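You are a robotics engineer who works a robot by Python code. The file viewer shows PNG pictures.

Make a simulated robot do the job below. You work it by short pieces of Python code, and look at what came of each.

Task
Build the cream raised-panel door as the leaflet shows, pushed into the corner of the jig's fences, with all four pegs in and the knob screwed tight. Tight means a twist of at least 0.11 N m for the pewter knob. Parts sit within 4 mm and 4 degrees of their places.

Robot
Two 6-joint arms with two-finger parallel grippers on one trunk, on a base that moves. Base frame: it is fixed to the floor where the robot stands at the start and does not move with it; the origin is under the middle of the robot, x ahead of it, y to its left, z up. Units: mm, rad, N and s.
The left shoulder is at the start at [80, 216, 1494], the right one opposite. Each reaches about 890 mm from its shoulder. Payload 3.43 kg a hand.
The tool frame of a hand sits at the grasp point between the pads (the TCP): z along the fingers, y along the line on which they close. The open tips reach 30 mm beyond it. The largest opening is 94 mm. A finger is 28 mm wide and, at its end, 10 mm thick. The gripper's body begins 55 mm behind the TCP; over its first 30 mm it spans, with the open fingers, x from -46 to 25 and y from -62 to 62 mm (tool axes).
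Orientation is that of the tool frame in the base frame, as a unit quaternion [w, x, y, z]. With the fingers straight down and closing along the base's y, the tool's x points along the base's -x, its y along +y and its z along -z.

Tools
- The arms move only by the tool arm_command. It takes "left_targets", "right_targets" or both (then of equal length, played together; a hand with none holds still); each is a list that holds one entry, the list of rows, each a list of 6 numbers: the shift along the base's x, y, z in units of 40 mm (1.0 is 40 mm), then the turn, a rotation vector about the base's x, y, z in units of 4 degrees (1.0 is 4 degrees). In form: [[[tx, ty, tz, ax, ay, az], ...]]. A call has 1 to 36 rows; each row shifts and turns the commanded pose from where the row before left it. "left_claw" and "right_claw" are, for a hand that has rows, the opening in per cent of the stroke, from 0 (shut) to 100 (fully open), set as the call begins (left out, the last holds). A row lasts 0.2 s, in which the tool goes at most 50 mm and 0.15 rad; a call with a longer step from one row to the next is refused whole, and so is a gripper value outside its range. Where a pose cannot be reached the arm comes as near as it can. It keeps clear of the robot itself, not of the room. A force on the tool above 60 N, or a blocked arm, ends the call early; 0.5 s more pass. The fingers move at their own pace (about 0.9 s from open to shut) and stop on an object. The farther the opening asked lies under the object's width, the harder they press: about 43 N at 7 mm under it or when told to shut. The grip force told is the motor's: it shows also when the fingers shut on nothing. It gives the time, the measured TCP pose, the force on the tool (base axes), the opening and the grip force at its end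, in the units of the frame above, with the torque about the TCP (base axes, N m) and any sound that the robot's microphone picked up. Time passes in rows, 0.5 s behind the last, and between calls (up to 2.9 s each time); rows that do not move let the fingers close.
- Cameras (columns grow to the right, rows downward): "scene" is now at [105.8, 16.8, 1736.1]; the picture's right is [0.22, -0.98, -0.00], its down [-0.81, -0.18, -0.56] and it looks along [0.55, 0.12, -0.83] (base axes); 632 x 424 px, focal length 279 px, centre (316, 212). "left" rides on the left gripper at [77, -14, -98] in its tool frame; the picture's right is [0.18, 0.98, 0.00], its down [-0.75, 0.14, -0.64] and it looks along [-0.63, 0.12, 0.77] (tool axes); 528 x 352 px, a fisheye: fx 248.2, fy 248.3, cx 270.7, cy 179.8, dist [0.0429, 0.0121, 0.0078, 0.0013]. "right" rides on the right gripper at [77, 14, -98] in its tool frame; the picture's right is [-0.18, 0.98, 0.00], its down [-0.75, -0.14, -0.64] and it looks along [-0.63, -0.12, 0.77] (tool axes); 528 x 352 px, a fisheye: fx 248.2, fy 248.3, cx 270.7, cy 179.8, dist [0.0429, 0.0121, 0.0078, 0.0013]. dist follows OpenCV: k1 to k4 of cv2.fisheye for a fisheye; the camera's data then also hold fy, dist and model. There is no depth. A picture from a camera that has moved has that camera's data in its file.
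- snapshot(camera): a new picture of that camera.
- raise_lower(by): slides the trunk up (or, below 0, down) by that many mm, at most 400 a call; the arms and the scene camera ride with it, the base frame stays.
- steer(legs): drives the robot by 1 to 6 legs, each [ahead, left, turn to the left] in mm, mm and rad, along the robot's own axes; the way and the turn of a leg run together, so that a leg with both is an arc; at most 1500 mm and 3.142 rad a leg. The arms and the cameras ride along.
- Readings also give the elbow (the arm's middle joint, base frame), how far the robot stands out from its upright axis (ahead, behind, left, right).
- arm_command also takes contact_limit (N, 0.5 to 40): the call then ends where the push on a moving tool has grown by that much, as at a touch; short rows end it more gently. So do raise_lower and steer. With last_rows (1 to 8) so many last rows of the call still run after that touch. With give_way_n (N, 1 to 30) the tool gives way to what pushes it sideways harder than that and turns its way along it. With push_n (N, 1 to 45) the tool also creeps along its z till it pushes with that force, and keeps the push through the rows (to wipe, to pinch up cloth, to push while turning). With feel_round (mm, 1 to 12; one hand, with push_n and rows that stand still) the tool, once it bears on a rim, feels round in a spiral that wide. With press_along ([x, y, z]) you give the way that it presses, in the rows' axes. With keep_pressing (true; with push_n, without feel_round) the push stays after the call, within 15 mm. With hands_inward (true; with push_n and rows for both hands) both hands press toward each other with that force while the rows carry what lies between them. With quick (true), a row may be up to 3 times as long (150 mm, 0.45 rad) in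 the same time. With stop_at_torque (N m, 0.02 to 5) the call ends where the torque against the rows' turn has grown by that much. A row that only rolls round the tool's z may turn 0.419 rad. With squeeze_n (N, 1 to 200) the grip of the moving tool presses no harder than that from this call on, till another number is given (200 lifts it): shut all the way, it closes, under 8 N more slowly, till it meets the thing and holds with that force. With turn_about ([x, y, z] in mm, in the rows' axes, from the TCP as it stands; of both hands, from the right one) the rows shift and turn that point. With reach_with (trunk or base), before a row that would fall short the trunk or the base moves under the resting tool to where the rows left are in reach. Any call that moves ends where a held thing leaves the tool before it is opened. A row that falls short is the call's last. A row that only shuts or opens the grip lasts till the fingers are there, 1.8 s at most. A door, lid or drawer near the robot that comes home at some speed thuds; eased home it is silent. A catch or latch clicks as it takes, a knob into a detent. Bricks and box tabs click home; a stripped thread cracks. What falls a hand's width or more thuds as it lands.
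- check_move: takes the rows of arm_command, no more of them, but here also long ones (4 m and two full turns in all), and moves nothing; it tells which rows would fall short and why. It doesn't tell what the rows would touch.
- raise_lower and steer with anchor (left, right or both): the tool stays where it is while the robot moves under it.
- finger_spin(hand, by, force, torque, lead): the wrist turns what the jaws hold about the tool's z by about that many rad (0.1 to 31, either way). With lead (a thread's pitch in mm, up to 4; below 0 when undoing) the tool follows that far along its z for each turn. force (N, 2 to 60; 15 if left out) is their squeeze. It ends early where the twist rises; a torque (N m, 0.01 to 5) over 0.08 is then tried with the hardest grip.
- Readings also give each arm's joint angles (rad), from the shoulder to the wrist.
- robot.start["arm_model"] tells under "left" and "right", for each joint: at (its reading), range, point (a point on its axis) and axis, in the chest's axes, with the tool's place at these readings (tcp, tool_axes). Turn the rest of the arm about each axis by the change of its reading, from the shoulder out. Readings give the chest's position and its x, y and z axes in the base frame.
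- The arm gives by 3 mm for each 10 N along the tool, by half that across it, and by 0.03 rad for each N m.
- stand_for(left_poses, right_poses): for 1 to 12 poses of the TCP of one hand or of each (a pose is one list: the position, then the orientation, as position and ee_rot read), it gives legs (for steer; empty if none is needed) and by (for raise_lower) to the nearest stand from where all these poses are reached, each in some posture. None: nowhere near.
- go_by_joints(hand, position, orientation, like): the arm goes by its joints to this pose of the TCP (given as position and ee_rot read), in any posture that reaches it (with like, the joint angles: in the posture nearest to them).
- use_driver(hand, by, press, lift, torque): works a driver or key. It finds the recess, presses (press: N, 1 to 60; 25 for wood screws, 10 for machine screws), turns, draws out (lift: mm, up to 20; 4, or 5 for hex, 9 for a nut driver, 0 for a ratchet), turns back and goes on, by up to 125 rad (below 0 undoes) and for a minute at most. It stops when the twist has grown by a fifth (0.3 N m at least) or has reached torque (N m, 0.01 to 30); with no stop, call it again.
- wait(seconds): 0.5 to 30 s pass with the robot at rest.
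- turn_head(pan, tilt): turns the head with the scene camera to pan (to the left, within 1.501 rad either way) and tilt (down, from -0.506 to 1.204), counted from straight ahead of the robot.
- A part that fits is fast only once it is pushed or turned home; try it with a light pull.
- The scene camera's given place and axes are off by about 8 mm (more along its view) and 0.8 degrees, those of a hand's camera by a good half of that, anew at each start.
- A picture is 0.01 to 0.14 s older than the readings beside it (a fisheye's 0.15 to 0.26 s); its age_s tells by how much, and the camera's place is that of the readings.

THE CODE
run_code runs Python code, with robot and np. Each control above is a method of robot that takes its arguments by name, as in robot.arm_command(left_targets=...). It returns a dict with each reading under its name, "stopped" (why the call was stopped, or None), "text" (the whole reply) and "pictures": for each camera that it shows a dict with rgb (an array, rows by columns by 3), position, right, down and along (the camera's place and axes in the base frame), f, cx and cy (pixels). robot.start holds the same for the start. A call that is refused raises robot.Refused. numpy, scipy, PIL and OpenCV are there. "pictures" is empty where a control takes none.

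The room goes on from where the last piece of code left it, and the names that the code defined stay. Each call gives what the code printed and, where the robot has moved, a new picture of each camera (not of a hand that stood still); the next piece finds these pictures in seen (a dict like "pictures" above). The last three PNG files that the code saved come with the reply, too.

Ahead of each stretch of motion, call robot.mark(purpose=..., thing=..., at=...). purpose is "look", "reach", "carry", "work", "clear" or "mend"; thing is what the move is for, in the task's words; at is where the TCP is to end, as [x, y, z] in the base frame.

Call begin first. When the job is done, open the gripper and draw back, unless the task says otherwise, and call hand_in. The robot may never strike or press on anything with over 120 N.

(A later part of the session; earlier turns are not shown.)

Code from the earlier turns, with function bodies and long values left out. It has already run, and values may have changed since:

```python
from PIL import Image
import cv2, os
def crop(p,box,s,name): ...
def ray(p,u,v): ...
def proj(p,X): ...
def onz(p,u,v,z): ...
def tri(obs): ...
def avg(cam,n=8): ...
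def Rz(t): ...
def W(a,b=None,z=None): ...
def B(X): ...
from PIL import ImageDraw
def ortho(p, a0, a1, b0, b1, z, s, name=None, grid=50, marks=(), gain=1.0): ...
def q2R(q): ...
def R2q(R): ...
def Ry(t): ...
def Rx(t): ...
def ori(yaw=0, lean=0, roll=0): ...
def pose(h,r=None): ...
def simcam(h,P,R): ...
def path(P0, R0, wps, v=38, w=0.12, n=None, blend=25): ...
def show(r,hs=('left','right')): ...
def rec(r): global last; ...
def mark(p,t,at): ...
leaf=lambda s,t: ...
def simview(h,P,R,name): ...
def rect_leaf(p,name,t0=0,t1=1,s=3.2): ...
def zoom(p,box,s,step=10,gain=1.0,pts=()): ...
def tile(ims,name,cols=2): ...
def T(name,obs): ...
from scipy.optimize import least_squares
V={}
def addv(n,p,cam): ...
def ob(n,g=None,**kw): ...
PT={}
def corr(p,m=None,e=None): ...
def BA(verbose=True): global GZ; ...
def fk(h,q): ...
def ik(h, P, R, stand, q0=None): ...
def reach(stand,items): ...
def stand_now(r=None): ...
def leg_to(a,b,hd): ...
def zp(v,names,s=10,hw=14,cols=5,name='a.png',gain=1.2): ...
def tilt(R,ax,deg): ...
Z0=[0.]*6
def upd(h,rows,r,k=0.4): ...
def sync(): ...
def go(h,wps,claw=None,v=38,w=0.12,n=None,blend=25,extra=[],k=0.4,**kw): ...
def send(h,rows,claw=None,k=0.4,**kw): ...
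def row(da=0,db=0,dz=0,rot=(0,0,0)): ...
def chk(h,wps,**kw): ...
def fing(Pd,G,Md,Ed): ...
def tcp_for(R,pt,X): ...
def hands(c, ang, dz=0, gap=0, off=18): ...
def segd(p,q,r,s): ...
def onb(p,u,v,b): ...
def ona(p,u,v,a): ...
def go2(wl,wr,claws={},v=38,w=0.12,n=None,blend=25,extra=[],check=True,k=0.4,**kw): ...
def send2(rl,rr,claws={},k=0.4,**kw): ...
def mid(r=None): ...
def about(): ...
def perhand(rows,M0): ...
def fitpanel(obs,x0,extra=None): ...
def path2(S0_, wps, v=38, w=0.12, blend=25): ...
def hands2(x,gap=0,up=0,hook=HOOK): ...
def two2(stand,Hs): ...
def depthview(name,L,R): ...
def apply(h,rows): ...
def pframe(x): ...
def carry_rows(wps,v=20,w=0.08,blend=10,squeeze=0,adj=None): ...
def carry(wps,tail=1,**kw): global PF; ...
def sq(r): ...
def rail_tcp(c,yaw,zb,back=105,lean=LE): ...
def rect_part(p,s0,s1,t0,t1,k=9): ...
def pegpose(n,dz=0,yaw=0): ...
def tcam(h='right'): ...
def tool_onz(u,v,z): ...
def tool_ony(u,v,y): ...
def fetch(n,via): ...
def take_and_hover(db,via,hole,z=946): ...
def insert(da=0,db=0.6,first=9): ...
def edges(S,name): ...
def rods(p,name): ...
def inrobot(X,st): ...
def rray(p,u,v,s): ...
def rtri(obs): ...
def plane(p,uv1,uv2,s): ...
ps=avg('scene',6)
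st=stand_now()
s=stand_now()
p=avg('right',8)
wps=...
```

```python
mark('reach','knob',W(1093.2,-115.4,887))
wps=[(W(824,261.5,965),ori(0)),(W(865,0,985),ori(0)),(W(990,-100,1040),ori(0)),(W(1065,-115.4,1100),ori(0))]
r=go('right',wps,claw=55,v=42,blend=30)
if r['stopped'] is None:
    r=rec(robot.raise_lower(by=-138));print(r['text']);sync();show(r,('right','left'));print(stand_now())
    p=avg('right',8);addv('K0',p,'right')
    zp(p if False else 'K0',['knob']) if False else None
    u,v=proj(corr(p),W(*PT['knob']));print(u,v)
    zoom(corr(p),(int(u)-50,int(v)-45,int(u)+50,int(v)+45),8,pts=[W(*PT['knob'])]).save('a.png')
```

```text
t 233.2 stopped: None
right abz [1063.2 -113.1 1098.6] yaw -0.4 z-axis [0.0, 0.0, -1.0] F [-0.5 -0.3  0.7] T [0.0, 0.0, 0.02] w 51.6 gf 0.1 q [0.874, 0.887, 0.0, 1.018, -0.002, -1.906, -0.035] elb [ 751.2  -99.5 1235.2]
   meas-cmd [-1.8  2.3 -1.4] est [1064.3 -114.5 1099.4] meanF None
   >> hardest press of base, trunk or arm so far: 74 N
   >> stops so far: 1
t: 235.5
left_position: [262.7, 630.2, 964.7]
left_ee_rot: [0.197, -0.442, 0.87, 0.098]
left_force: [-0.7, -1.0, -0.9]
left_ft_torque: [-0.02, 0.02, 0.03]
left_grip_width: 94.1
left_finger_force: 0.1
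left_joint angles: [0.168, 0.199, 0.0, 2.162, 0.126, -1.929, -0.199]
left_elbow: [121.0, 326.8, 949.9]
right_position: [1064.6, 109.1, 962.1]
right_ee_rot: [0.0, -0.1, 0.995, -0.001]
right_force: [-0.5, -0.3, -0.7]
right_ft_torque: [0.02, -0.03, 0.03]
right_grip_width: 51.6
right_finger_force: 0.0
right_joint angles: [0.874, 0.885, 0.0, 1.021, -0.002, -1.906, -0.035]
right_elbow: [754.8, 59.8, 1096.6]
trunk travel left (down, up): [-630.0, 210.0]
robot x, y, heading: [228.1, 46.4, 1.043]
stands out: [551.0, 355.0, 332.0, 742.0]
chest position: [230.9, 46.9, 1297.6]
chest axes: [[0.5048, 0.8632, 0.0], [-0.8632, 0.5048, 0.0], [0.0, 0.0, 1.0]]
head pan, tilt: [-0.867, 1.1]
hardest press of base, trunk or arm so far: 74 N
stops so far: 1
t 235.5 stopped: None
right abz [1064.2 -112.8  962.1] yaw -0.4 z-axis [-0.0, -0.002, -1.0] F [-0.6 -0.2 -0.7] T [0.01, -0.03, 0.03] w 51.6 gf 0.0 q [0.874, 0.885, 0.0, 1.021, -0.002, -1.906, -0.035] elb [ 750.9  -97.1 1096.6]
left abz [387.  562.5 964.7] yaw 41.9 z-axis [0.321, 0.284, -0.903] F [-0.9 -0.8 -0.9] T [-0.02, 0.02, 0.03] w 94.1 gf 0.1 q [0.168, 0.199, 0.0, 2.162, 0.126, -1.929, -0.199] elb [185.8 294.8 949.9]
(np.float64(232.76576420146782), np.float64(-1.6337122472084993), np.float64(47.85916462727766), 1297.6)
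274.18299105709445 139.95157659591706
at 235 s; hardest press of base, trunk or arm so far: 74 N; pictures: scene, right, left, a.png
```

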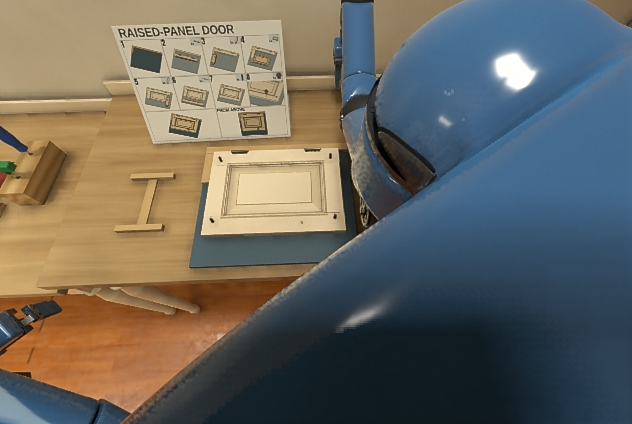

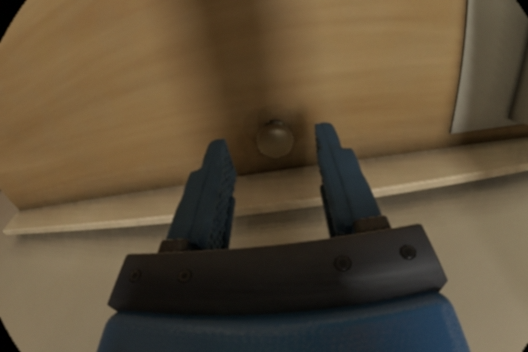

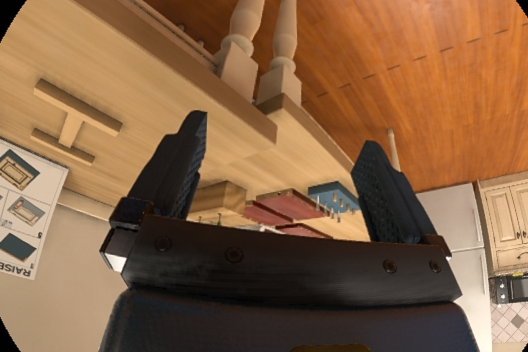

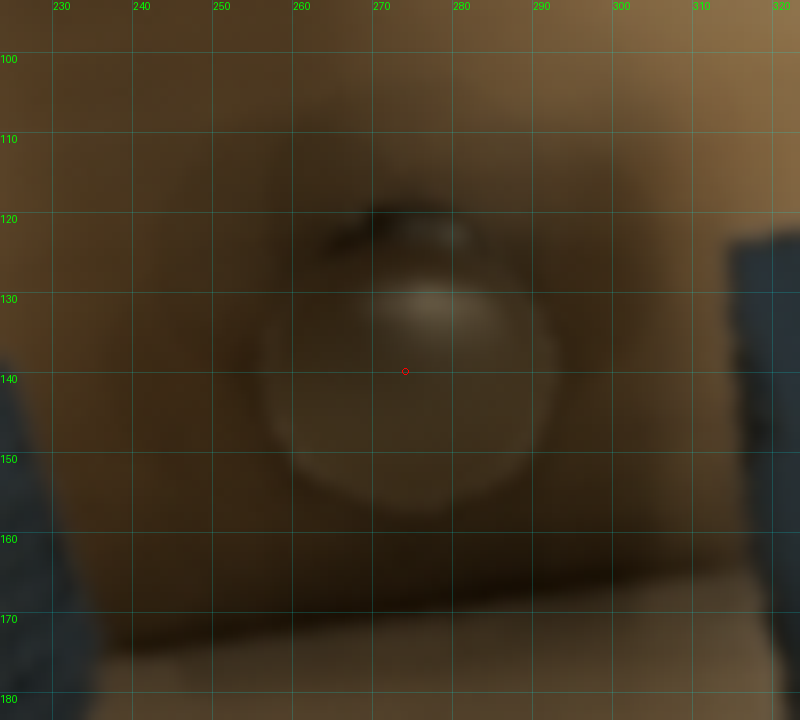

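```python
ps=avg('scene',12);addv('S21',ps,'scene')
ortho(corr(ps),560,900,-110,330,882,2.6,'a.png',grid=50,marks=[(624.5,40.5),(860,290),(600,290),(600,-70),(860,-70)])
p=avg('right',16);addv('K0',p,'right')
im=p['rgb'][100:180,235:315].astype(float);im=(im-im.min((0,1)))/(im.max((0,1))-im.min((0,1)))
q=dict(corr(p));rgb=p['rgb'].copy();rgb[100:180,235:315]=(255*im**.7).astype(np.uint8);q['rgb']=rgb
zoom(q,(235,100,315,180),10,pts=[W(*PT['knob']),W(1093.2,-115.4,850),W(1083.2,-115.4,850)]).save('b.png')
zoom(ps,(235,65,295,115),14,step=100).save('c.png')
for z in (868,871,874):
    o,d=ray(corr(p),275,139.3);print(B(o+d*(z-o[2])/d[2]))
```

```text
[1094.4 -114.8  868. ]
[1092.6 -114.5  871. ]
[1090.9 -114.3  874. ]
at 235 s; hardest press of base, trunk or arm so far: 74 N; pictures: a.png, b.png, c.png
```

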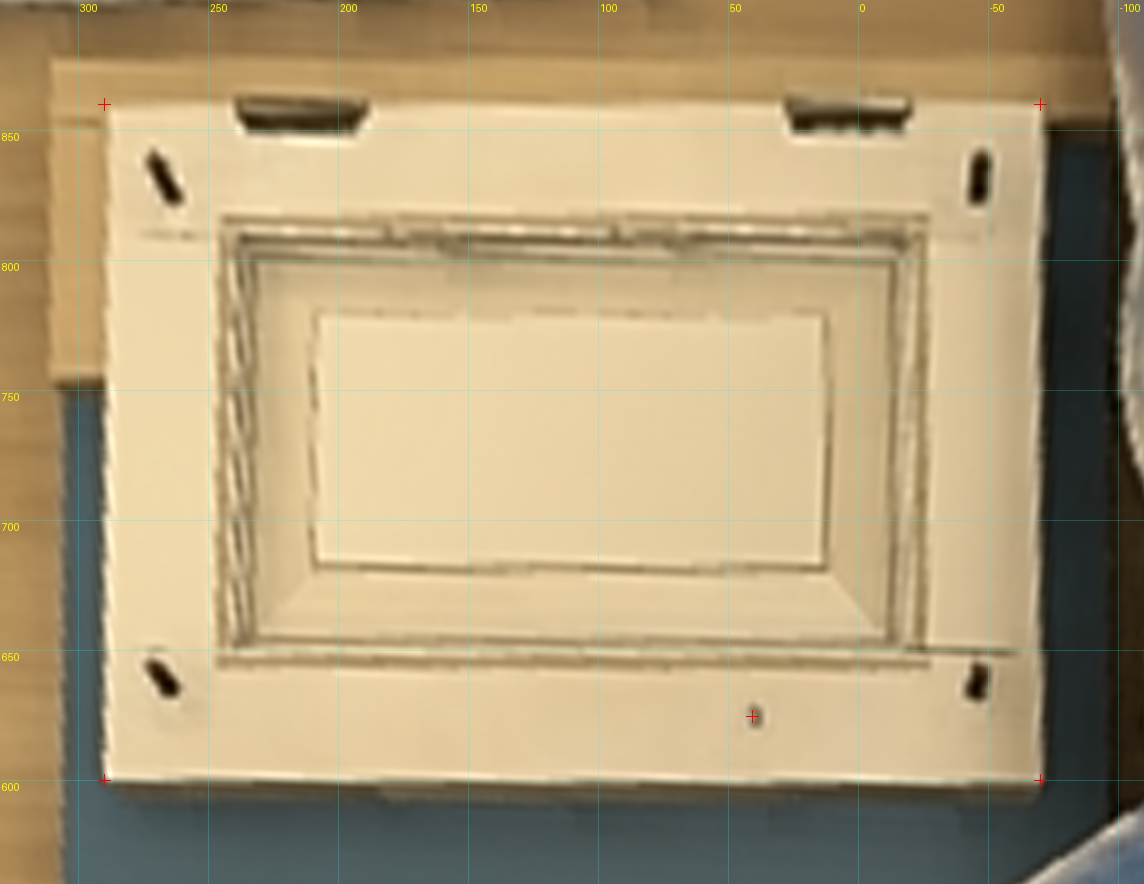

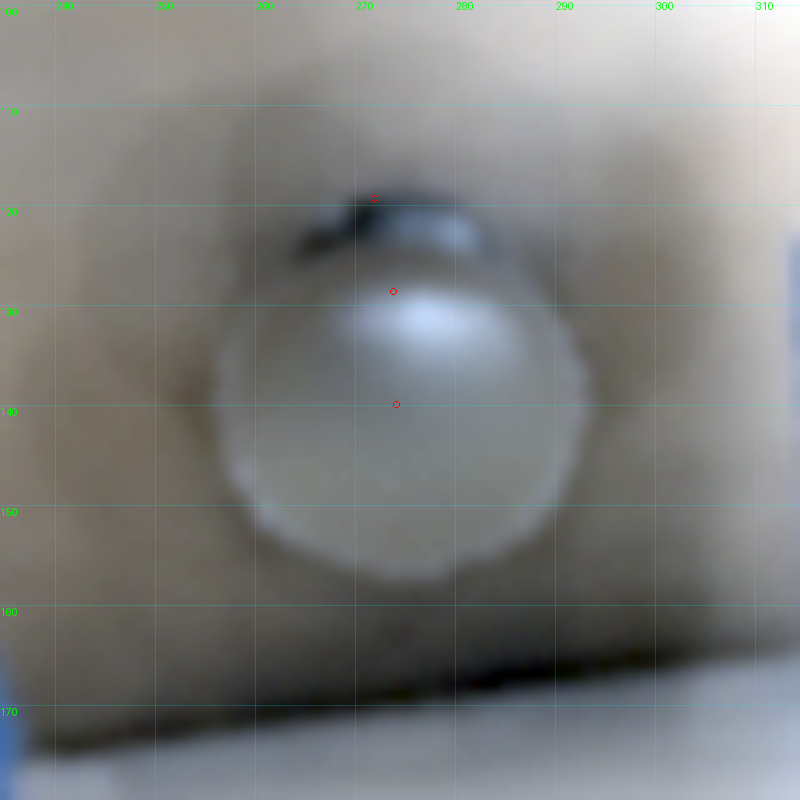

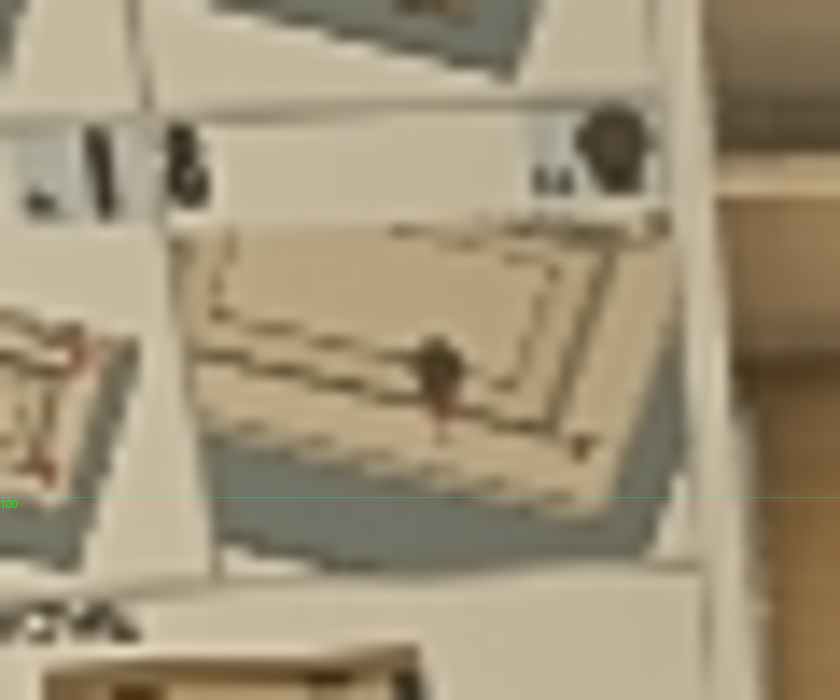

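```python
wps=[(W(1093.3,-115.6,930),ori(0.3)),(W(1093.3,-115.6,887),ori(0.3))]
chk('right',wps,v=22,blend=12)
r=go('right',wps,v=22,blend=12,extra=[Z0]*2)
p=avg('right',16);addv('K1',p,'right')
u,v=proj(corr(p),W(*PT['knob']));print(u,v)
def enh(p,box,s,pts=(),step=10,g=.7):
    x0,y0,x1,y1=box
    im=p['rgb'][y0:y1,x0:x1].astype(float);lo=np.percentile(im,.2,(0,1));hi=np.percentile(im,99.8,(0,1));im=np.clip((im-lo)/(hi-lo),0,1)
    q=dict(p);rgb=p['rgb'].copy();rgb[y0:y1,x0:x1]=(255*im**g).astype(np.uint8);q['rgb']=rgb
    return zoom(q,box,s,step=step,pts=pts)
enh(corr(p),(int(u)-55,int(v)-55,int(u)+55,int(v)+45),9,pts=[W(*PT['knob'])]).save('a.png')
```

```text
6 rows: every row is in reach
t 237.1 stopped: None
right abz [1091.3 -115.6  885.1] yaw 0.6 z-axis [-0.004, 0.0, -1.0] F [ 0.6 -0.2 -0.1] T [-0.02, 0.01, 0.02] w 51.6 gf 0.2 q [0.878, 1.031, 0.0, 0.489, -0.002, -1.522, -0.054] elb [ 778.3  -99.5 1144.7]
   meas-cmd [-2.  -0.  -1.9] est [1092.5 -115.6  886.2] meanF [-0.  -0.1 -0.3]
   >> hardest press of base, trunk or arm so far: 74 N
   >> stops so far: 1
271.6069938389264 166.41971436592883
at 237 s; hardest press of base, trunk or arm so far: 74 N; pictures: scene, right, a.png
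```

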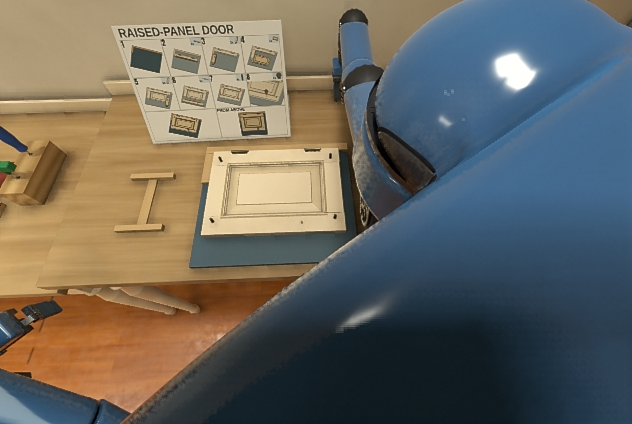

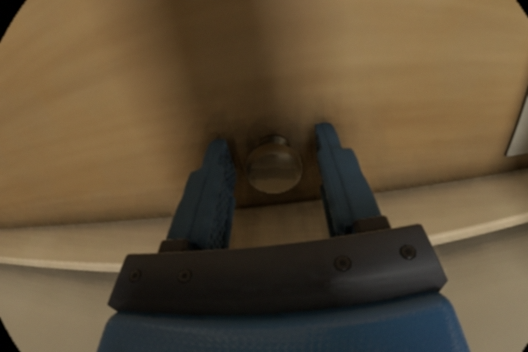

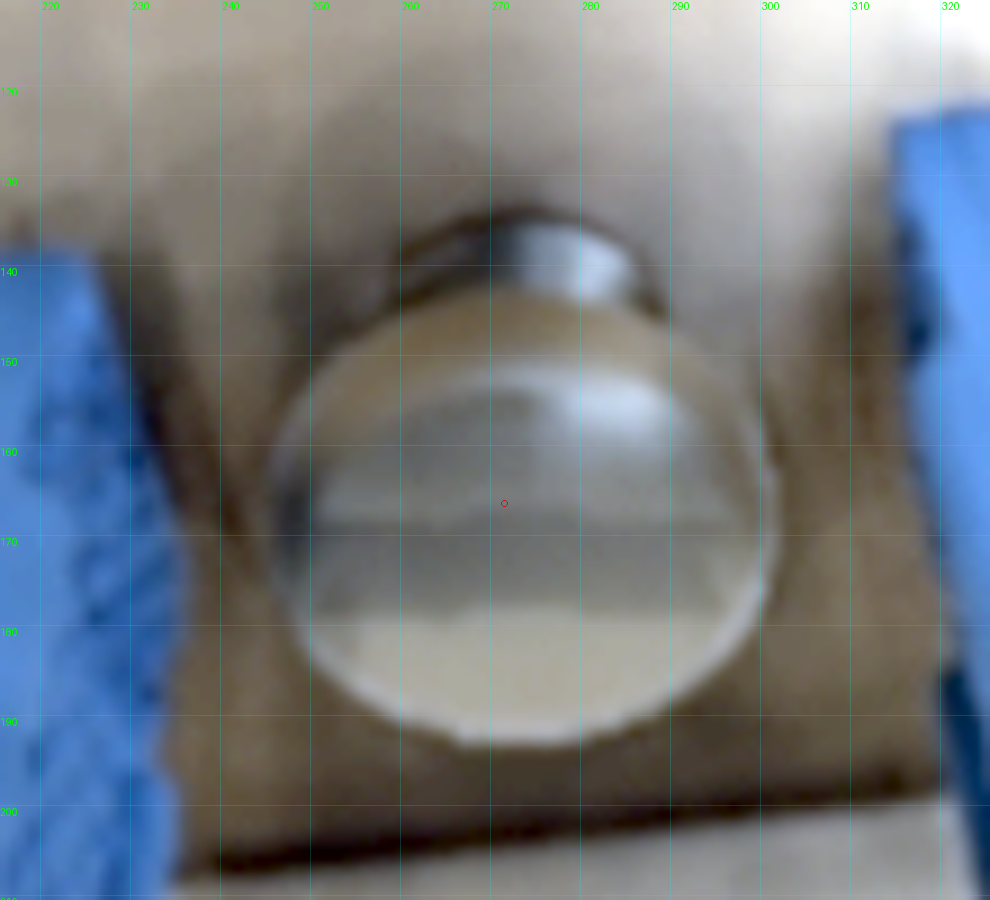

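```python
c1=corr(V['K1']);c0=corr(V['K0'])
def tri(obs):
    A=np.zeros((3,3));b=np.zeros(3)
    for p,u,v in obs:
        o,d=ray(p,u,v);d=d/np.linalg.norm(d);M=np.eye(3)-np.outer(d,d);A+=M;b+=M@o
    return np.linalg.solve(A,b)
print('tri',B(tri([(c1,273.7,168.1),(c0,274.7,140.3)])))
for z in (12,14,16): print('head',z,tool_onz(273.7,168.1,z), np.linalg.norm(tool_onz(245.2,168.1,z)-tool_onz(302.3,168.1,z)))
for z in (34,35,36):
    print('foot',z,[tool_onz(u,v,z).round(1).tolist() for u,v in ((273,134),(264,136),(259.5,140),(282,135.5),(287,140.5),(288.5,145))])
# circle fit of the foot's lower rim
def cfit(Pts):
    Pts=np.array(Pts)[:,:2];A=np.c_[2*Pts,np.ones(len(Pts))];s=np.linalg.lstsq(A,(Pts**2).sum(1),rcond=None)[0];return s[:2],np.sqrt(s[2]+s[0]**2+s[1]**2)
print(cfit([tool_onz(u,v,35.1) for u,v in ((273,134),(264,136),(259.5,140),(282,135.5),(287,140.5),(288.5,145))]))
```

```text
tri [1090.6 -114.2  876.2]
head 12 [-1.6  0.4 12. ] 31.783004848294325
head 14 [-3.1  0.2 14. ] 32.36396123274789
head 16 [-4.6 -0.1 16. ] 32.94491761720145
foot 34 [[7.5, 1.7, 34.0], [7.1, -3.9, 34.0], [4.8, -7.1, 34.0], [5.5, 7.0, 34.0], [1.5, 9.5, 34.0], [-1.9, 9.9, 34.0]]
foot 35 [[6.9, 1.7, 35.0], [6.5, -4.0, 35.0], [4.2, -7.3, 35.0], [5.0, 6.9, 35.0], [0.9, 9.4, 35.0], [-2.5, 9.9, 35.0]]
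foot 36 [[6.4, 1.6, 36.0], [6.0, -4.1, 36.0], [3.6, -7.4, 36.0], [4.4, 6.9, 36.0], [0.3, 9.4, 36.0], [-3.2, 9.9, 36.0]]
(array([-2.6,  0.1]), np.float64(9.946946671777358))
at 237 s; hardest press of base, trunk or arm so far: 74 N; pictures: none, as the robot has not moved
```

```python
print(tool_onz(225.5,138.3,30),tool_onz(314.5,124.3,30))
p=V['K1'];t=tcam();q=dict(t);q['rgb']=p['rgb']
pts=[np.array([x,y,z]) for x in (-14,-10,0,10,14) for y in (-25.8,25.8) for z in (30,)]
enh(q,(195,105,355,235),7,pts=pts+[np.array([0,0,14.]),np.array([0,0,35.])]).save('a.png')
```

```text
[ 12.1 -26.3  30. ] [12.2 26.8 30. ]
at 237 s; hardest press of base, trunk or arm so far: 74 N; pictures: a.png
```

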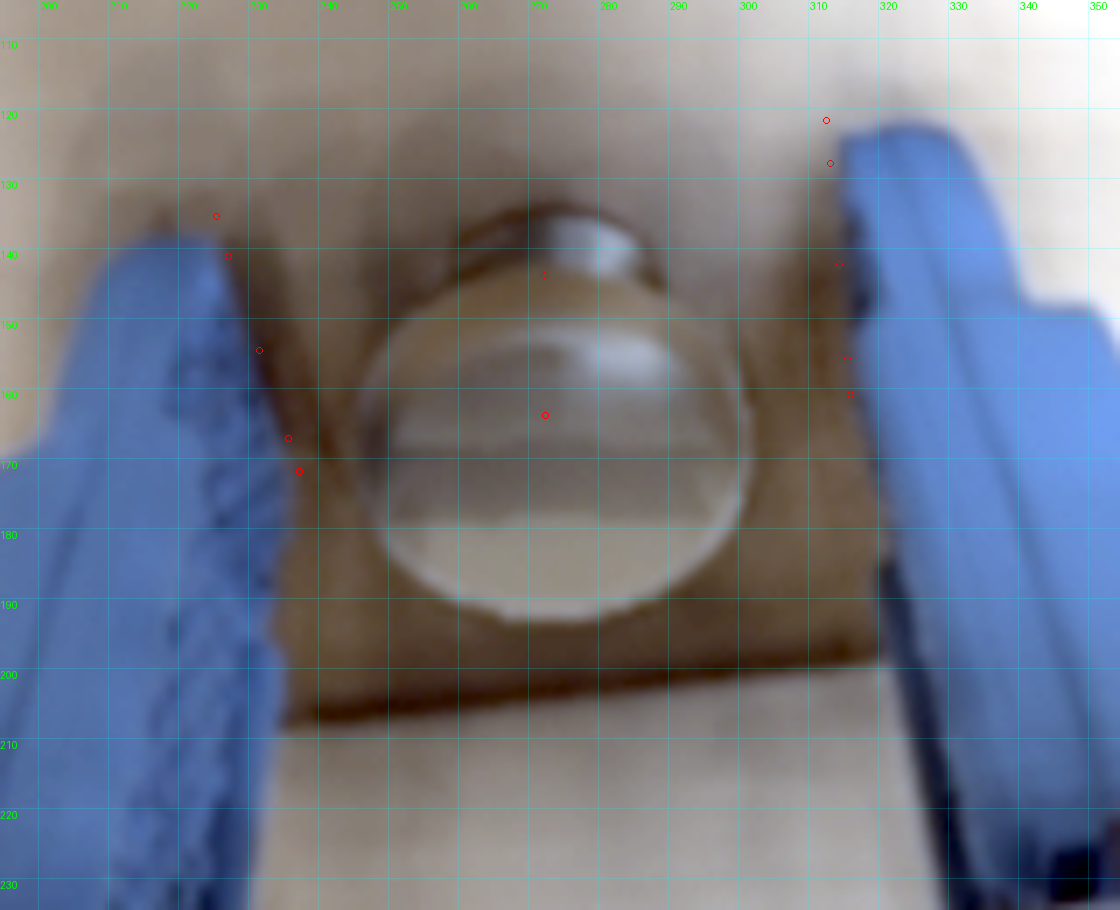

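```python
r=send('right',[row(2.1,0.4,0),Z0],k=0.4)
r=send('right',[Z0]*3,claw=0,squeeze_n=35,k=0.4)
p=avg('right',16);addv('K2',p,'right')
q=dict(tcam());q['rgb']=p['rgb']
enh(q,(215,105,335,215),8,pts=[np.array([0,0,14.]),np.array([0,0,35.]),np.array([10,0,35.])]).save('a.png')
```

```text
t 237.8 stopped: None
right abz [1092.5 -115.2  885.8] yaw 0.6 z-axis [-0.004, 0.0, -1.0] F [-0.7 -0.1  0.8] T [0.03, 0.03, 0.0] w 51.6 gf 0.2 q [0.878, 1.045, 0.0, 0.459, -0.002, -1.51, -0.054] elb [ 782.1 -101.3 1147.9]
   meas-cmd [-2.1  0.  -0.4] est [1093.8 -115.2  886.1] meanF None
   >> hardest press of base, trunk or arm so far: 74 N
   >> stops so far: 1
t 239.3 stopped: None
right abz [1094.  -115.7  885.7] yaw 0.6 z-axis [-0.006, -0.001, -1.0] F [-0.6 -1.   0.1] T [0.0, -0.04, 0.01] w 30.2 gf 34.5 q [0.876, 1.059, 0.0, 0.431, -0.002, -1.496, -0.054] elb [ 784.   -99.2 1152.3]
   meas-cmd [ 0.2 -0.5 -0.4] est [1093.8 -115.4  885.9] meanF [-0.  -0.4  0. ]
   >> hardest press of base, trunk or arm so far: 74 N
   >> stops so far: 1
at 239 s; hardest press of base, trunk or arm so far: 74 N; pictures: scene, right, a.png
```

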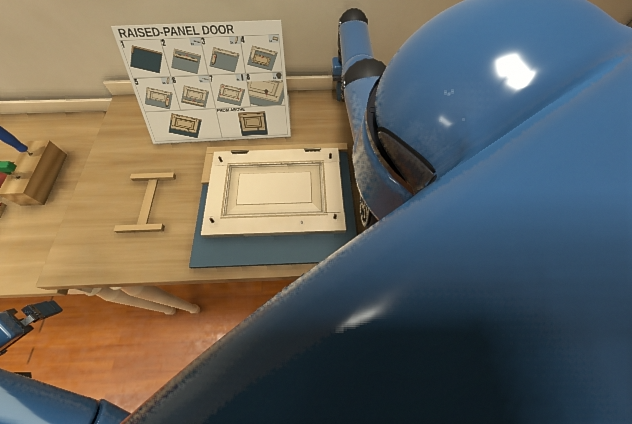

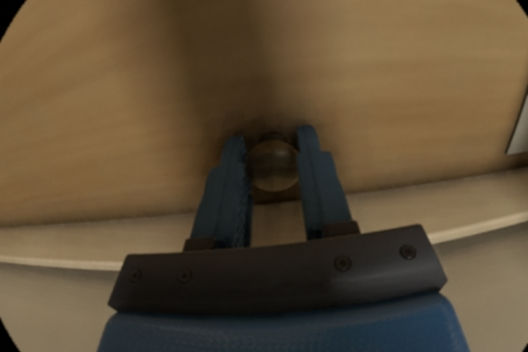

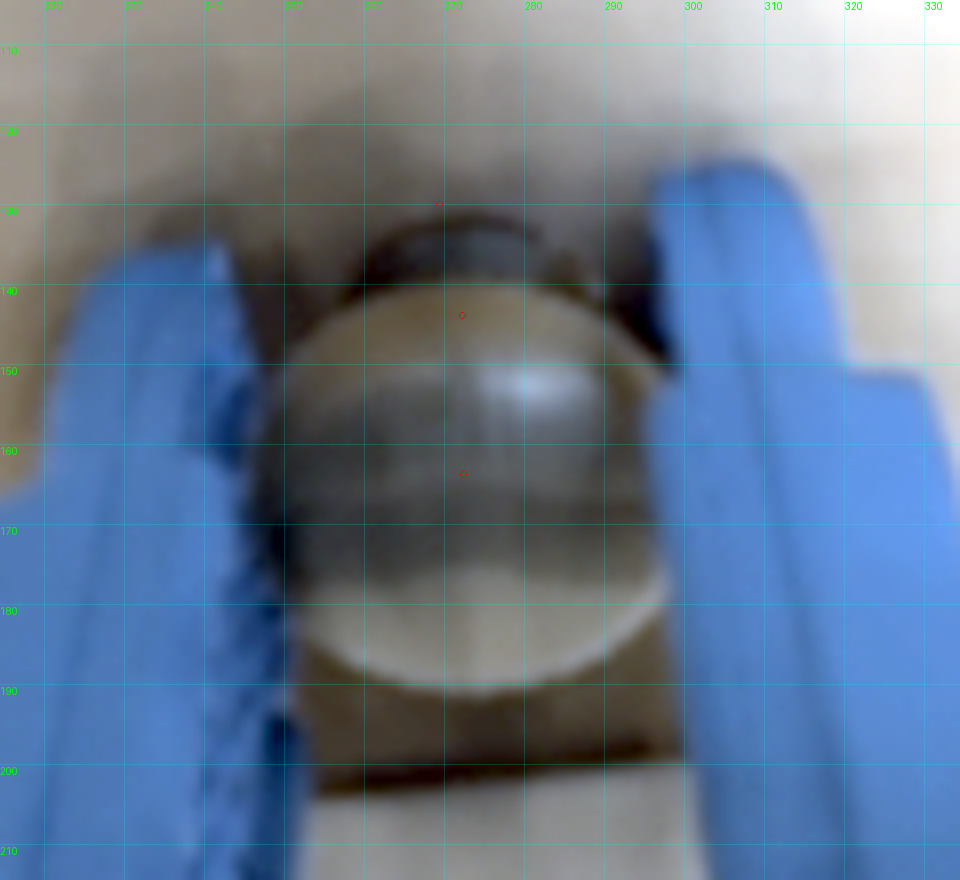

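```python
mark('carry','knob',W(624.5,40.5,928))
r=rec(robot.raise_lower(by=165));sync();show(r,('right',));print(stand_now())
wps=[(W(860,-40,1000),ori(0)),(W(640,38,968),ori(0)),(W(624.5,40.5,956),ori(0))]
c=chk('right',wps,v=40,blend=20)
if 'every row' in c['text'] and r['right_grip_width']>28:
    r=go('right',wps,v=40,blend=20,extra=[Z0]*2)
    p=avg('right',16);addv('K3',p,'right')
    q=dict(tcam());q['rgb']=p['rgb']
    enh(q,(215,80,335,200),8,pts=[np.array([0,0,14.]),np.array([0,0,35.]),np.array([10,0,35.]),np.array([0,0,74.]),np.array([0,0,62.5])]).save('a.png')
    ortho(corr(p),590,700,-80,120,882,5,'b.png',grid=10)
```

```text
t 242.0 stopped: None
right abz [1093.1 -115.6 1049.7] yaw 0.6 z-axis [-0.008, -0.003, -1.0] F [-0.7  0.5 -0.7] T [0.01, 0.01, -0.03] w 30.2 gf 34.0 q [0.876, 1.051, 0.0, 0.452, -0.002, -1.508, -0.054] elb [ 779.4 -100.9 1313. ]
(np.float64(232.64729243501483), np.float64(-1.7109420377916118), np.float64(47.85916462727766), 1461.1)
15 rows: every row is in reach
t 245.4 stopped: None
right abz [626.1  40.6 957. ] yaw 0.3 z-axis [0.007, 0.007, -1.0] F [ 0.6 -0.4 -0.9] T [-0.0, -0.01, 0.0] w 30.2 gf 34.2 q [0.213, -0.374, 0.0, 2.224, 0.002, -1.843, 0.618] elb [ 366.5 -144.7 1112.7]
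   meas-cmd [1.6 0.1 1. ] est [625.1  40.5 956.4] meanF [ 0.3  0.1 -0.4]
   >> hardest press of base, trunk or arm so far: 74 N
   >> stops so far: 1
at 245 s; hardest press of base, trunk or arm so far: 74 N; pictures: scene, right, left, a.png, b.png
```

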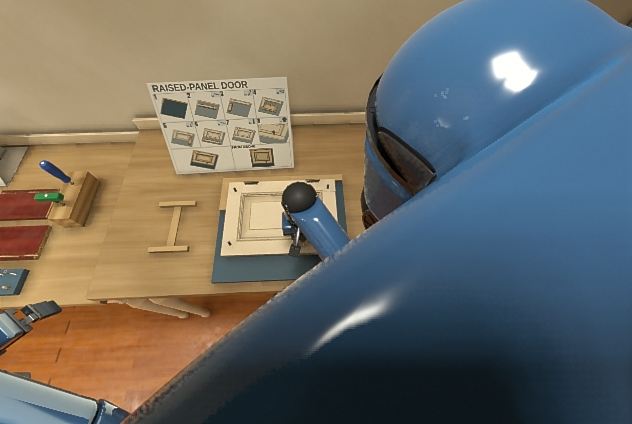

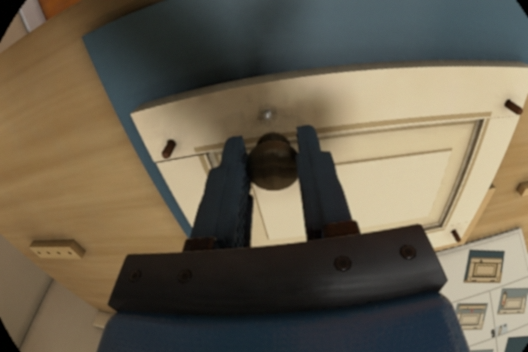

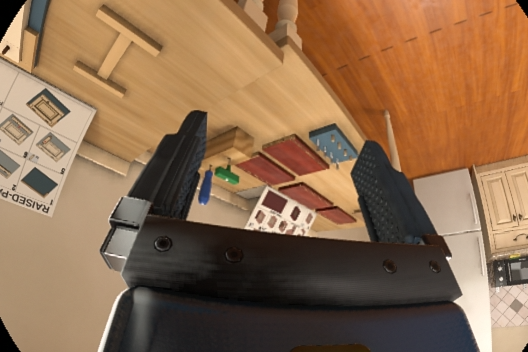

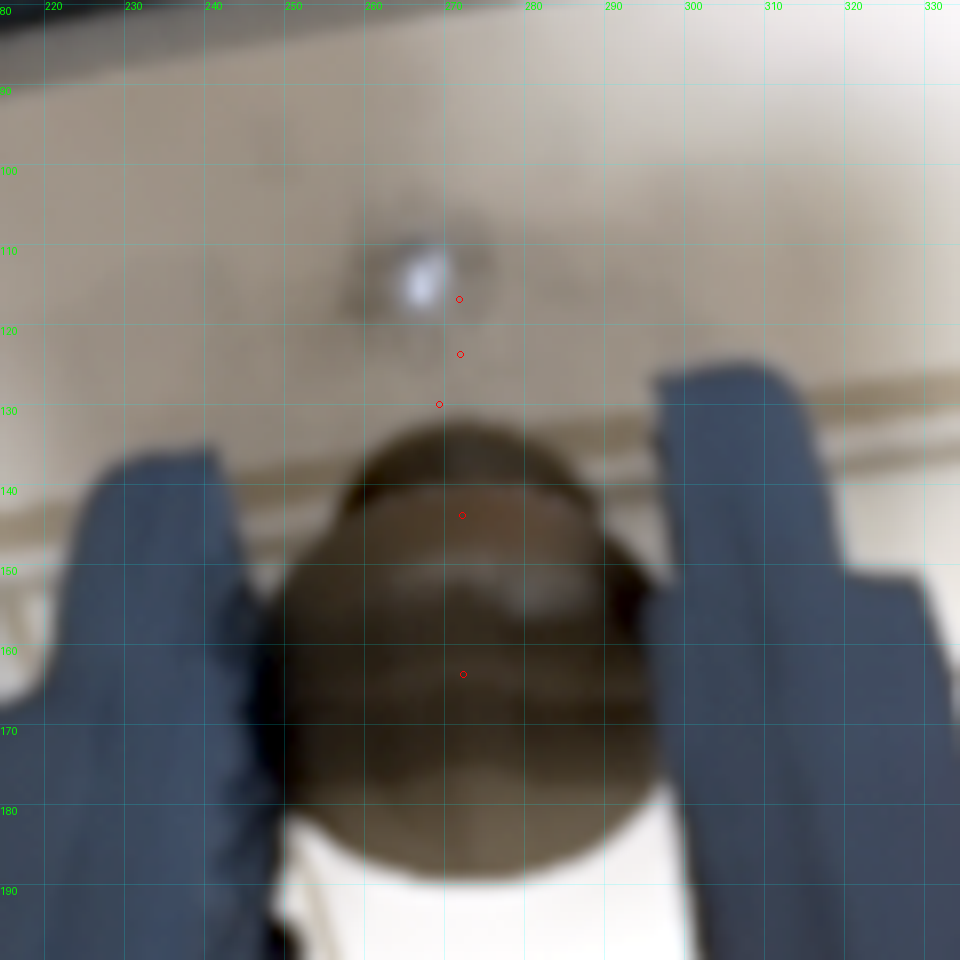

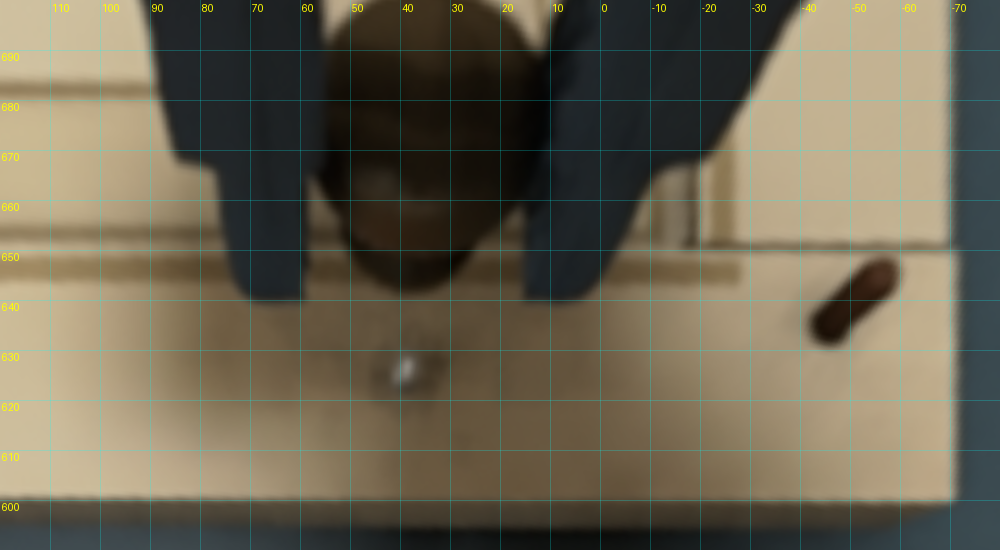

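```python
p=avg('right',30);addv('K3',p,'right')
ims=[]
for n in ['K3','Pa','Pc','Pf','R13','R12','R11','S21']:
    if n not in V: continue
    c=corr(V[n]);X=W(625,39.5,886);u,v=proj(c,X)
    print(n,B(c['position']).round(),round(float(u),1),round(float(v),1))
    H,Wd=c['rgb'].shape[:2]
    if 14<u<Wd-14 and 14<v<H-14:
        im=enh(c,(int(u)-14,int(v)-14,int(u)+14,int(v)+14),14,pts=[W(625,39.5,z) for z in (882,888,894)],step=5,g=1)
        ImageDraw.Draw(im).text((150,370),n,fill=(255,255,0));ims.append(im)
T=Image.new('RGB',(392*3,392*((len(ims)+2)//3)))
for i,im in enumerate(ims):T.paste(im,(392*(i%3),392*(i//3)))
T.save('a.png')
```

```text
K3 [ 546.   54. 1055.] 268.0 115.7
Pa [ 727. -342. 1004.] 762.8 -92.8
Pc [ 556.  -31. 1045.] 388.6 94.0
Pf [ 554.  277. 1014.] 30.2 182.9
R13 [574.  32. 994.] 158.8 50.7
R12 [ 771. -243.  977.] 781.0 -176.9
R11 [ 770. -245. 1041.] 655.2 -141.6
S21 [ 327.   21. 1526.] 301.3 221.1
at 245 s; hardest press of base, trunk or arm so far: 74 N; pictures: a.png
```

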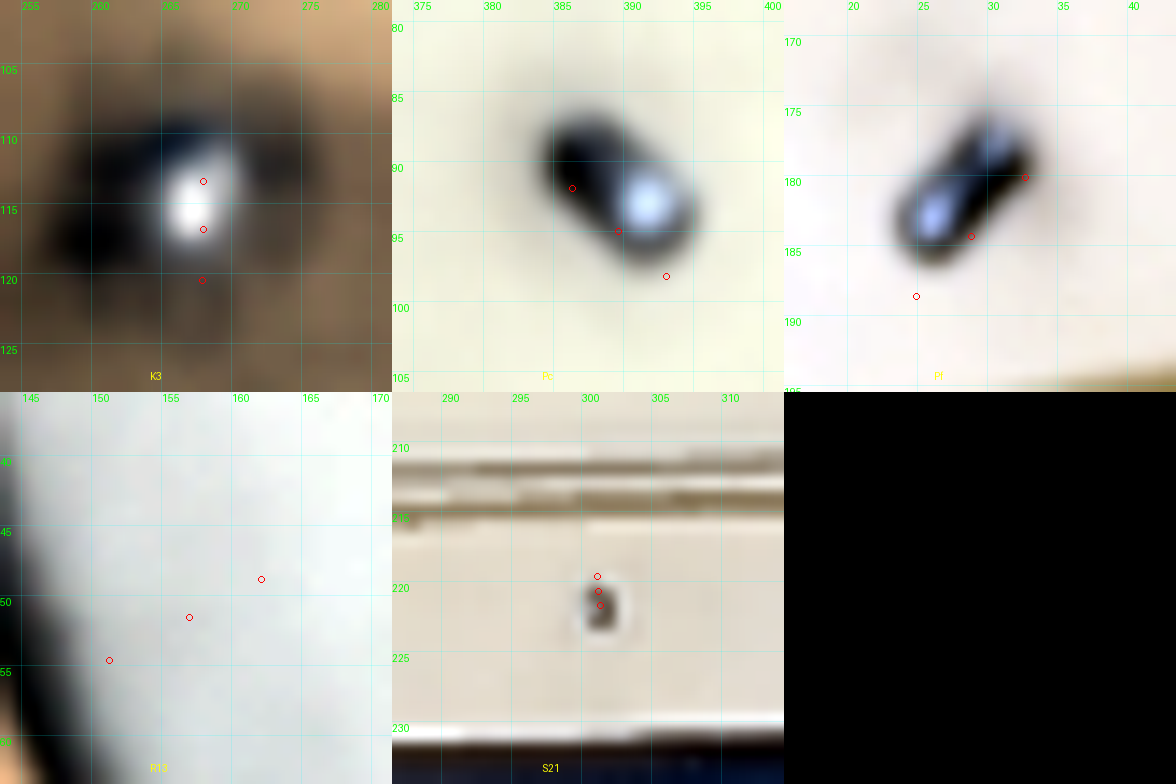

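```python
from scipy.ndimage import map_coordinates
def foot_fit(p,z=35.6,c=(272.5,146),angs=range(-65,66,10)):
    g=p['rgb'].astype(float).mean(2);out=[]
    for an in angs:
        d=np.array([np.sin(np.radians(an)),-np.cos(np.radians(an))]);t=np.arange(10,20,.1)
        s=map_coordinates(g,[c[1]+d[1]*t,c[0]+d[0]*t],order=3);k=np.argmax(np.gradient(s));out.append(np.array(c)+d*t[k])
    T=[tool_onz(u,v,z) for u,v in out];cc,rr=cfit(T)
    f=least_squares(lambda x:np.linalg.norm(np.array(T)[:,:2]-x,axis=1)-10,cc)
    return cc,rr,f.x,np.round(f.fun,2)
np.set_printoptions(precision=2,suppress=True)
print(foot_fit(V['K3']))
print('stud base',tool_onz(267.3,112.2,75),'top',tool_onz(267.1,116.6,67))
c=corr(V['K3'])
for (u,v,z) in ((267.3,112.2,882),(267.1,116.6,890)):
    o,d=ray(c,u,v);print(B(o+d*(z-o[2])/d[2]))
P,R=pose('right');print(B(P),B(P+R@np.array([-1,-.3,35.6])))
```

```text
(array([-1.85, -0.08]), np.float64(10.01776615426594), array([-1.83, -0.08]), array([-0.17,  0.09, -0.02,  0.06,  0.17,  0.02,  0.01,  0.13, -0.17,  0.08, -0.33, -0.17,  0.04,  0.28]))
stud base [ 4.01 -2.87 75.  ] top [ 4.15 -2.9  67.  ]
[623.84  39.15 882.  ]
[623.7   39.07 890.  ]
[626.12  40.56 957.  ] [627.36  40.53 921.41]
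at 245 s; hardest press of base, trunk or arm so far: 74 N; pictures: none, as the robot has not moved
```

```python
r=send('right',[row(-2.5,-1.2,-5,rot=(-0.15,0.15,0)),row(-2.2,-1.0,-8,rot=(-0.15,0.15,0)),row(-0.5,-0.3,-3.5),Z0,Z0,Z0],k=0.3)
p=avg('right',30);addv('K4',p,'right')
q=dict(tcam());q['rgb']=p['rgb']
zt=B(pose('right')[0])[2]-882
enh(q,(252,110,292,140),24,pts=[np.array([-1.85,-.1,zt]),np.array([-1.85+2.5,-.1,zt]),np.array([-1.85,2.4,zt]),np.array([-1.85,-2.6,zt])],step=5,g=1).save('a.png')
print(foot_fit(p))
```

```text
t 246.7 stopped: None
right abz [620.08  38.56 941.3 ] yaw -0.2 z-axis [0.004, -0.0, -1.0] F [-0.28 -0.35 -0.7 ] T [0.0, 0.0, 0.01] w 30.2 gf 34.0 q [0.201, -0.393, 0.0, 2.185, -0.003, -1.791, 0.637] elb [ 360.1  -147.63 1112.3 ]
   meas-cmd [0.13 0.54 1.4 ] est [619.99  38.19 940.32] meanF [ 0.13  0.12 -0.41]
   >> hardest press of base, trunk or arm so far: 74 N
   >> stops so far: 1
(array([-1.8 ,  0.03]), np.float64(9.962477750587718), array([-1.85,  0.02]), array([-0.08, -0.03,  0.05, -0.08,  0.08, -0.02,  0.51,  0.2 , -0.39, -0.29, -0.11, -0.1 , -0.03,  0.32]))
at 247 s; hardest press of base, trunk or arm so far: 74 N; pictures: scene, right, a.png
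```

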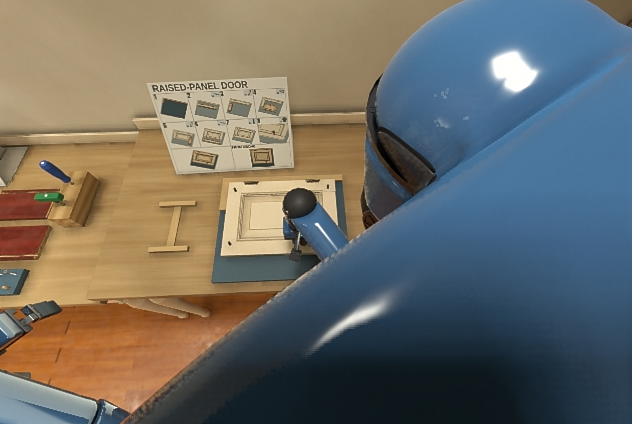

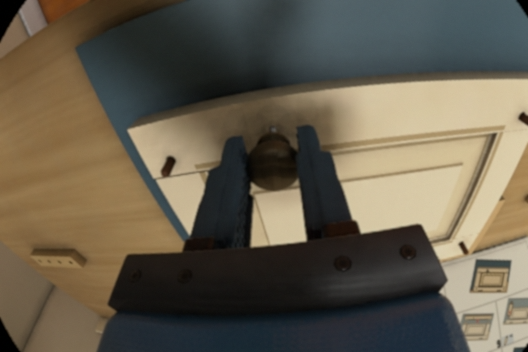

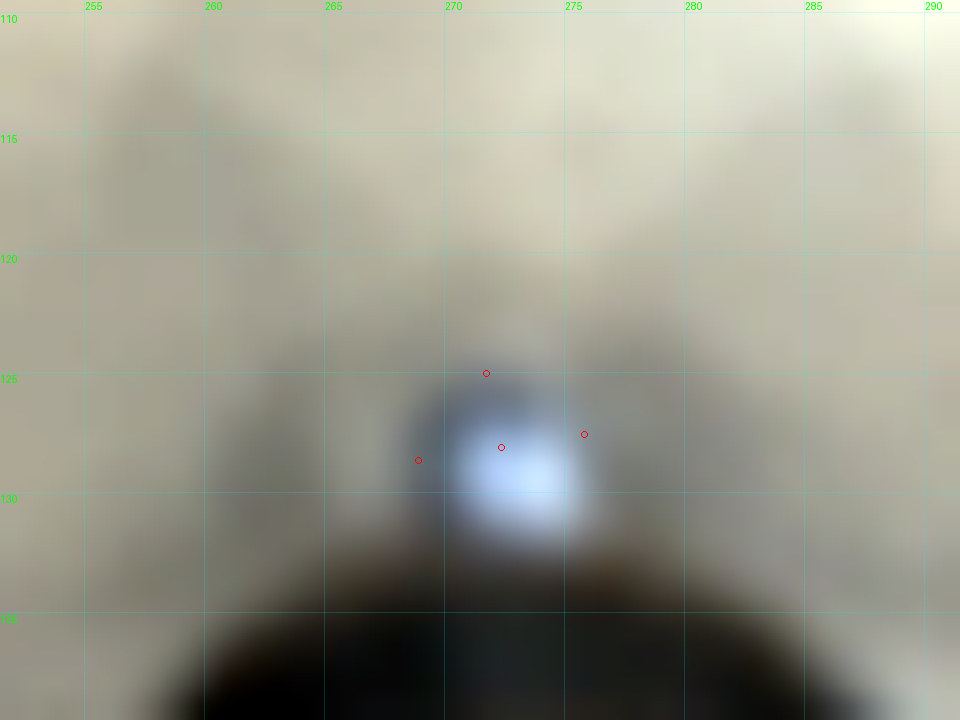

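```python
rows=[row(0.15,0,-4),row(0,0,-4),row(0,0,-3)]+[row(0,0,-1.5)]*8
r=send('right',rows,contact_limit=3.0,k=1)
p=avg('right',16);addv('K5',p,'right')
q=dict(tcam());q['rgb']=p['rgb']
enh(q,(215,80,335,200),8,pts=[np.array([-1.85,0,35.6]),np.array([8.15,0,35.6])]).save('a.png')
print(foot_fit(p))
```

```text
t 249.3 stopped: stopped in row 10 (right hand): the force on the tool changed by as much as was asked; the commanded pose now lies on the row's line, as far along as the tool got
right abz [619.67  36.61 921.5 ] yaw -0.2 z-axis [0.002, -0.0, -1.0] F [-0.3  -0.96  0.7 ] T [0.01, 0.07, -0.03] w 30.2 gf 33.8 q [0.202, -0.4, 0.0, 2.128, -0.002, -1.728, 0.635] elb [ 358.77 -154.91 1111.5 ]
   meas-cmd [-0.47 -1.58  4.18] est [619.67  36.61 921.5 ] meanF None
   >> hardest press of base, trunk or arm so far: 74 N
   >> stops so far: 1
   >> stopped in row 10 (right hand): the force on the tool changed by as much as was asked; the commanded pose now lies on the row's line, as far along as the tool got
(array([4.65, 1.73]), np.float64(7.310704832025823), array([0.34, 1.66]), array([ 0.12, -0.46, -1.18, -2.98, -3.27,  2.07,  1.85,  1.59,  0.89,  0.98,  0.02,  0.45, -3.04, -2.86]))
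at 249 s; hardest press of base, trunk or arm so far: 74 N; pictures: scene, right, a.png
```

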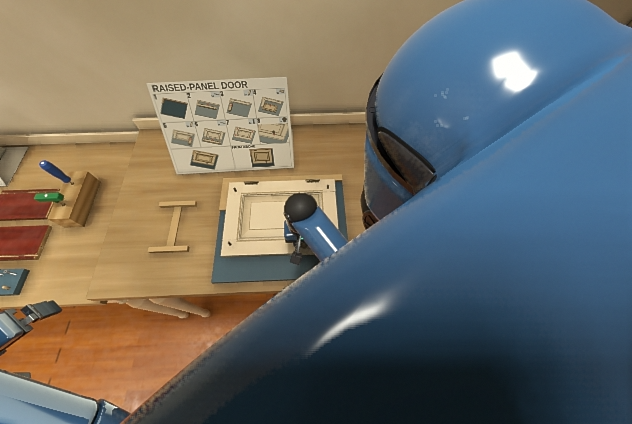

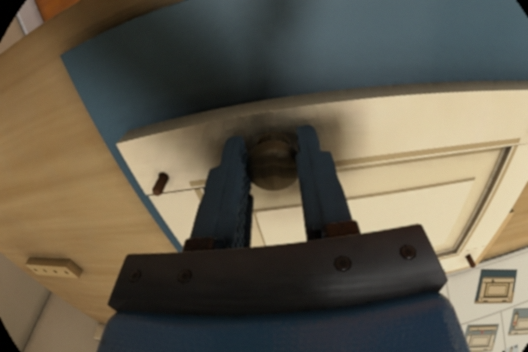

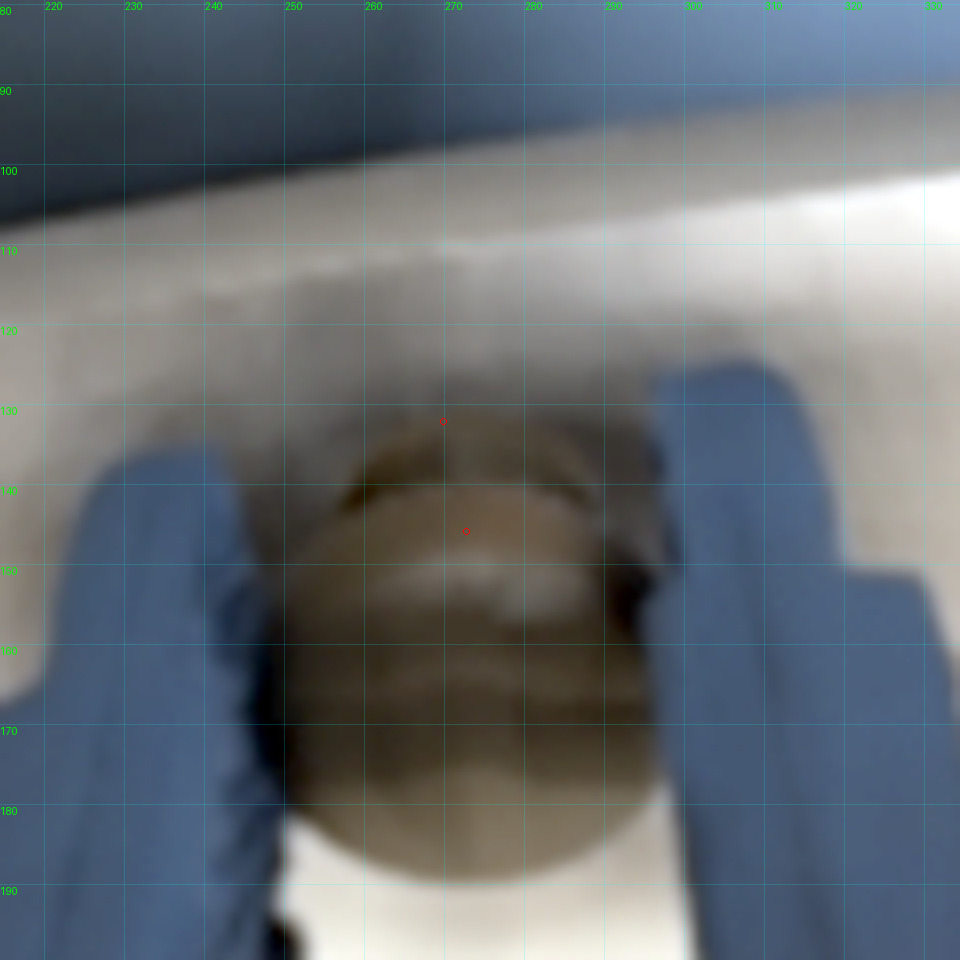

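```python
def tortho(p,zt,x0,x1,y0,y1,s,name,marks=(),grid=10):
    # view in the tool frame on plane z=zt: up = -x (ahead), left = +y
    t=dict(tcam());H=int((x1-x0)*s);Wd=int((y1-y0)*s)
    xx,yy=np.meshgrid(x0+(np.arange(H)+.5)/s,y1-(np.arange(Wd)+.5)/s,indexing='ij')
    uv=proj(t,np.stack([xx,yy,np.full_like(xx,zt)],-1)).astype(np.float32)
    I=Image.fromarray(cv2.remap(p['rgb'],uv[...,0],uv[...,1],cv2.INTER_CUBIC));d=ImageDraw.Draw(I,'RGBA')
    for x in np.arange(np.ceil(x0/grid)*grid,x1,grid):
        Y=(x-x0)*s;d.line([(0,Y),(Wd,Y)],fill=(0,255,255,60));d.text((2,Y+1),'%d'%x,fill=(255,255,0,255))
    for y in np.arange(np.ceil(y0/grid)*grid,y1,grid):
        X=(y1-y)*s;d.line([(X,0),(X,H)],fill=(0,255,255,60));d.text((X+2,2),'%d'%y,fill=(255,255,0,255))
    I.save(name)
tortho(V['K4'],59.3,-45,45,-125,45,7,'a.png')
tortho(V['K5'],39.5,-45,45,-125,45,7,'b.png')
ortho(corr(V['K5']),510,700,-120,120,862,4.5,'c.png',grid=10,marks=[(525.7,-99.5)])
```

```text
at 249 s; hardest press of base, trunk or arm so far: 74 N; pictures: a.png, b.png, c.png
```

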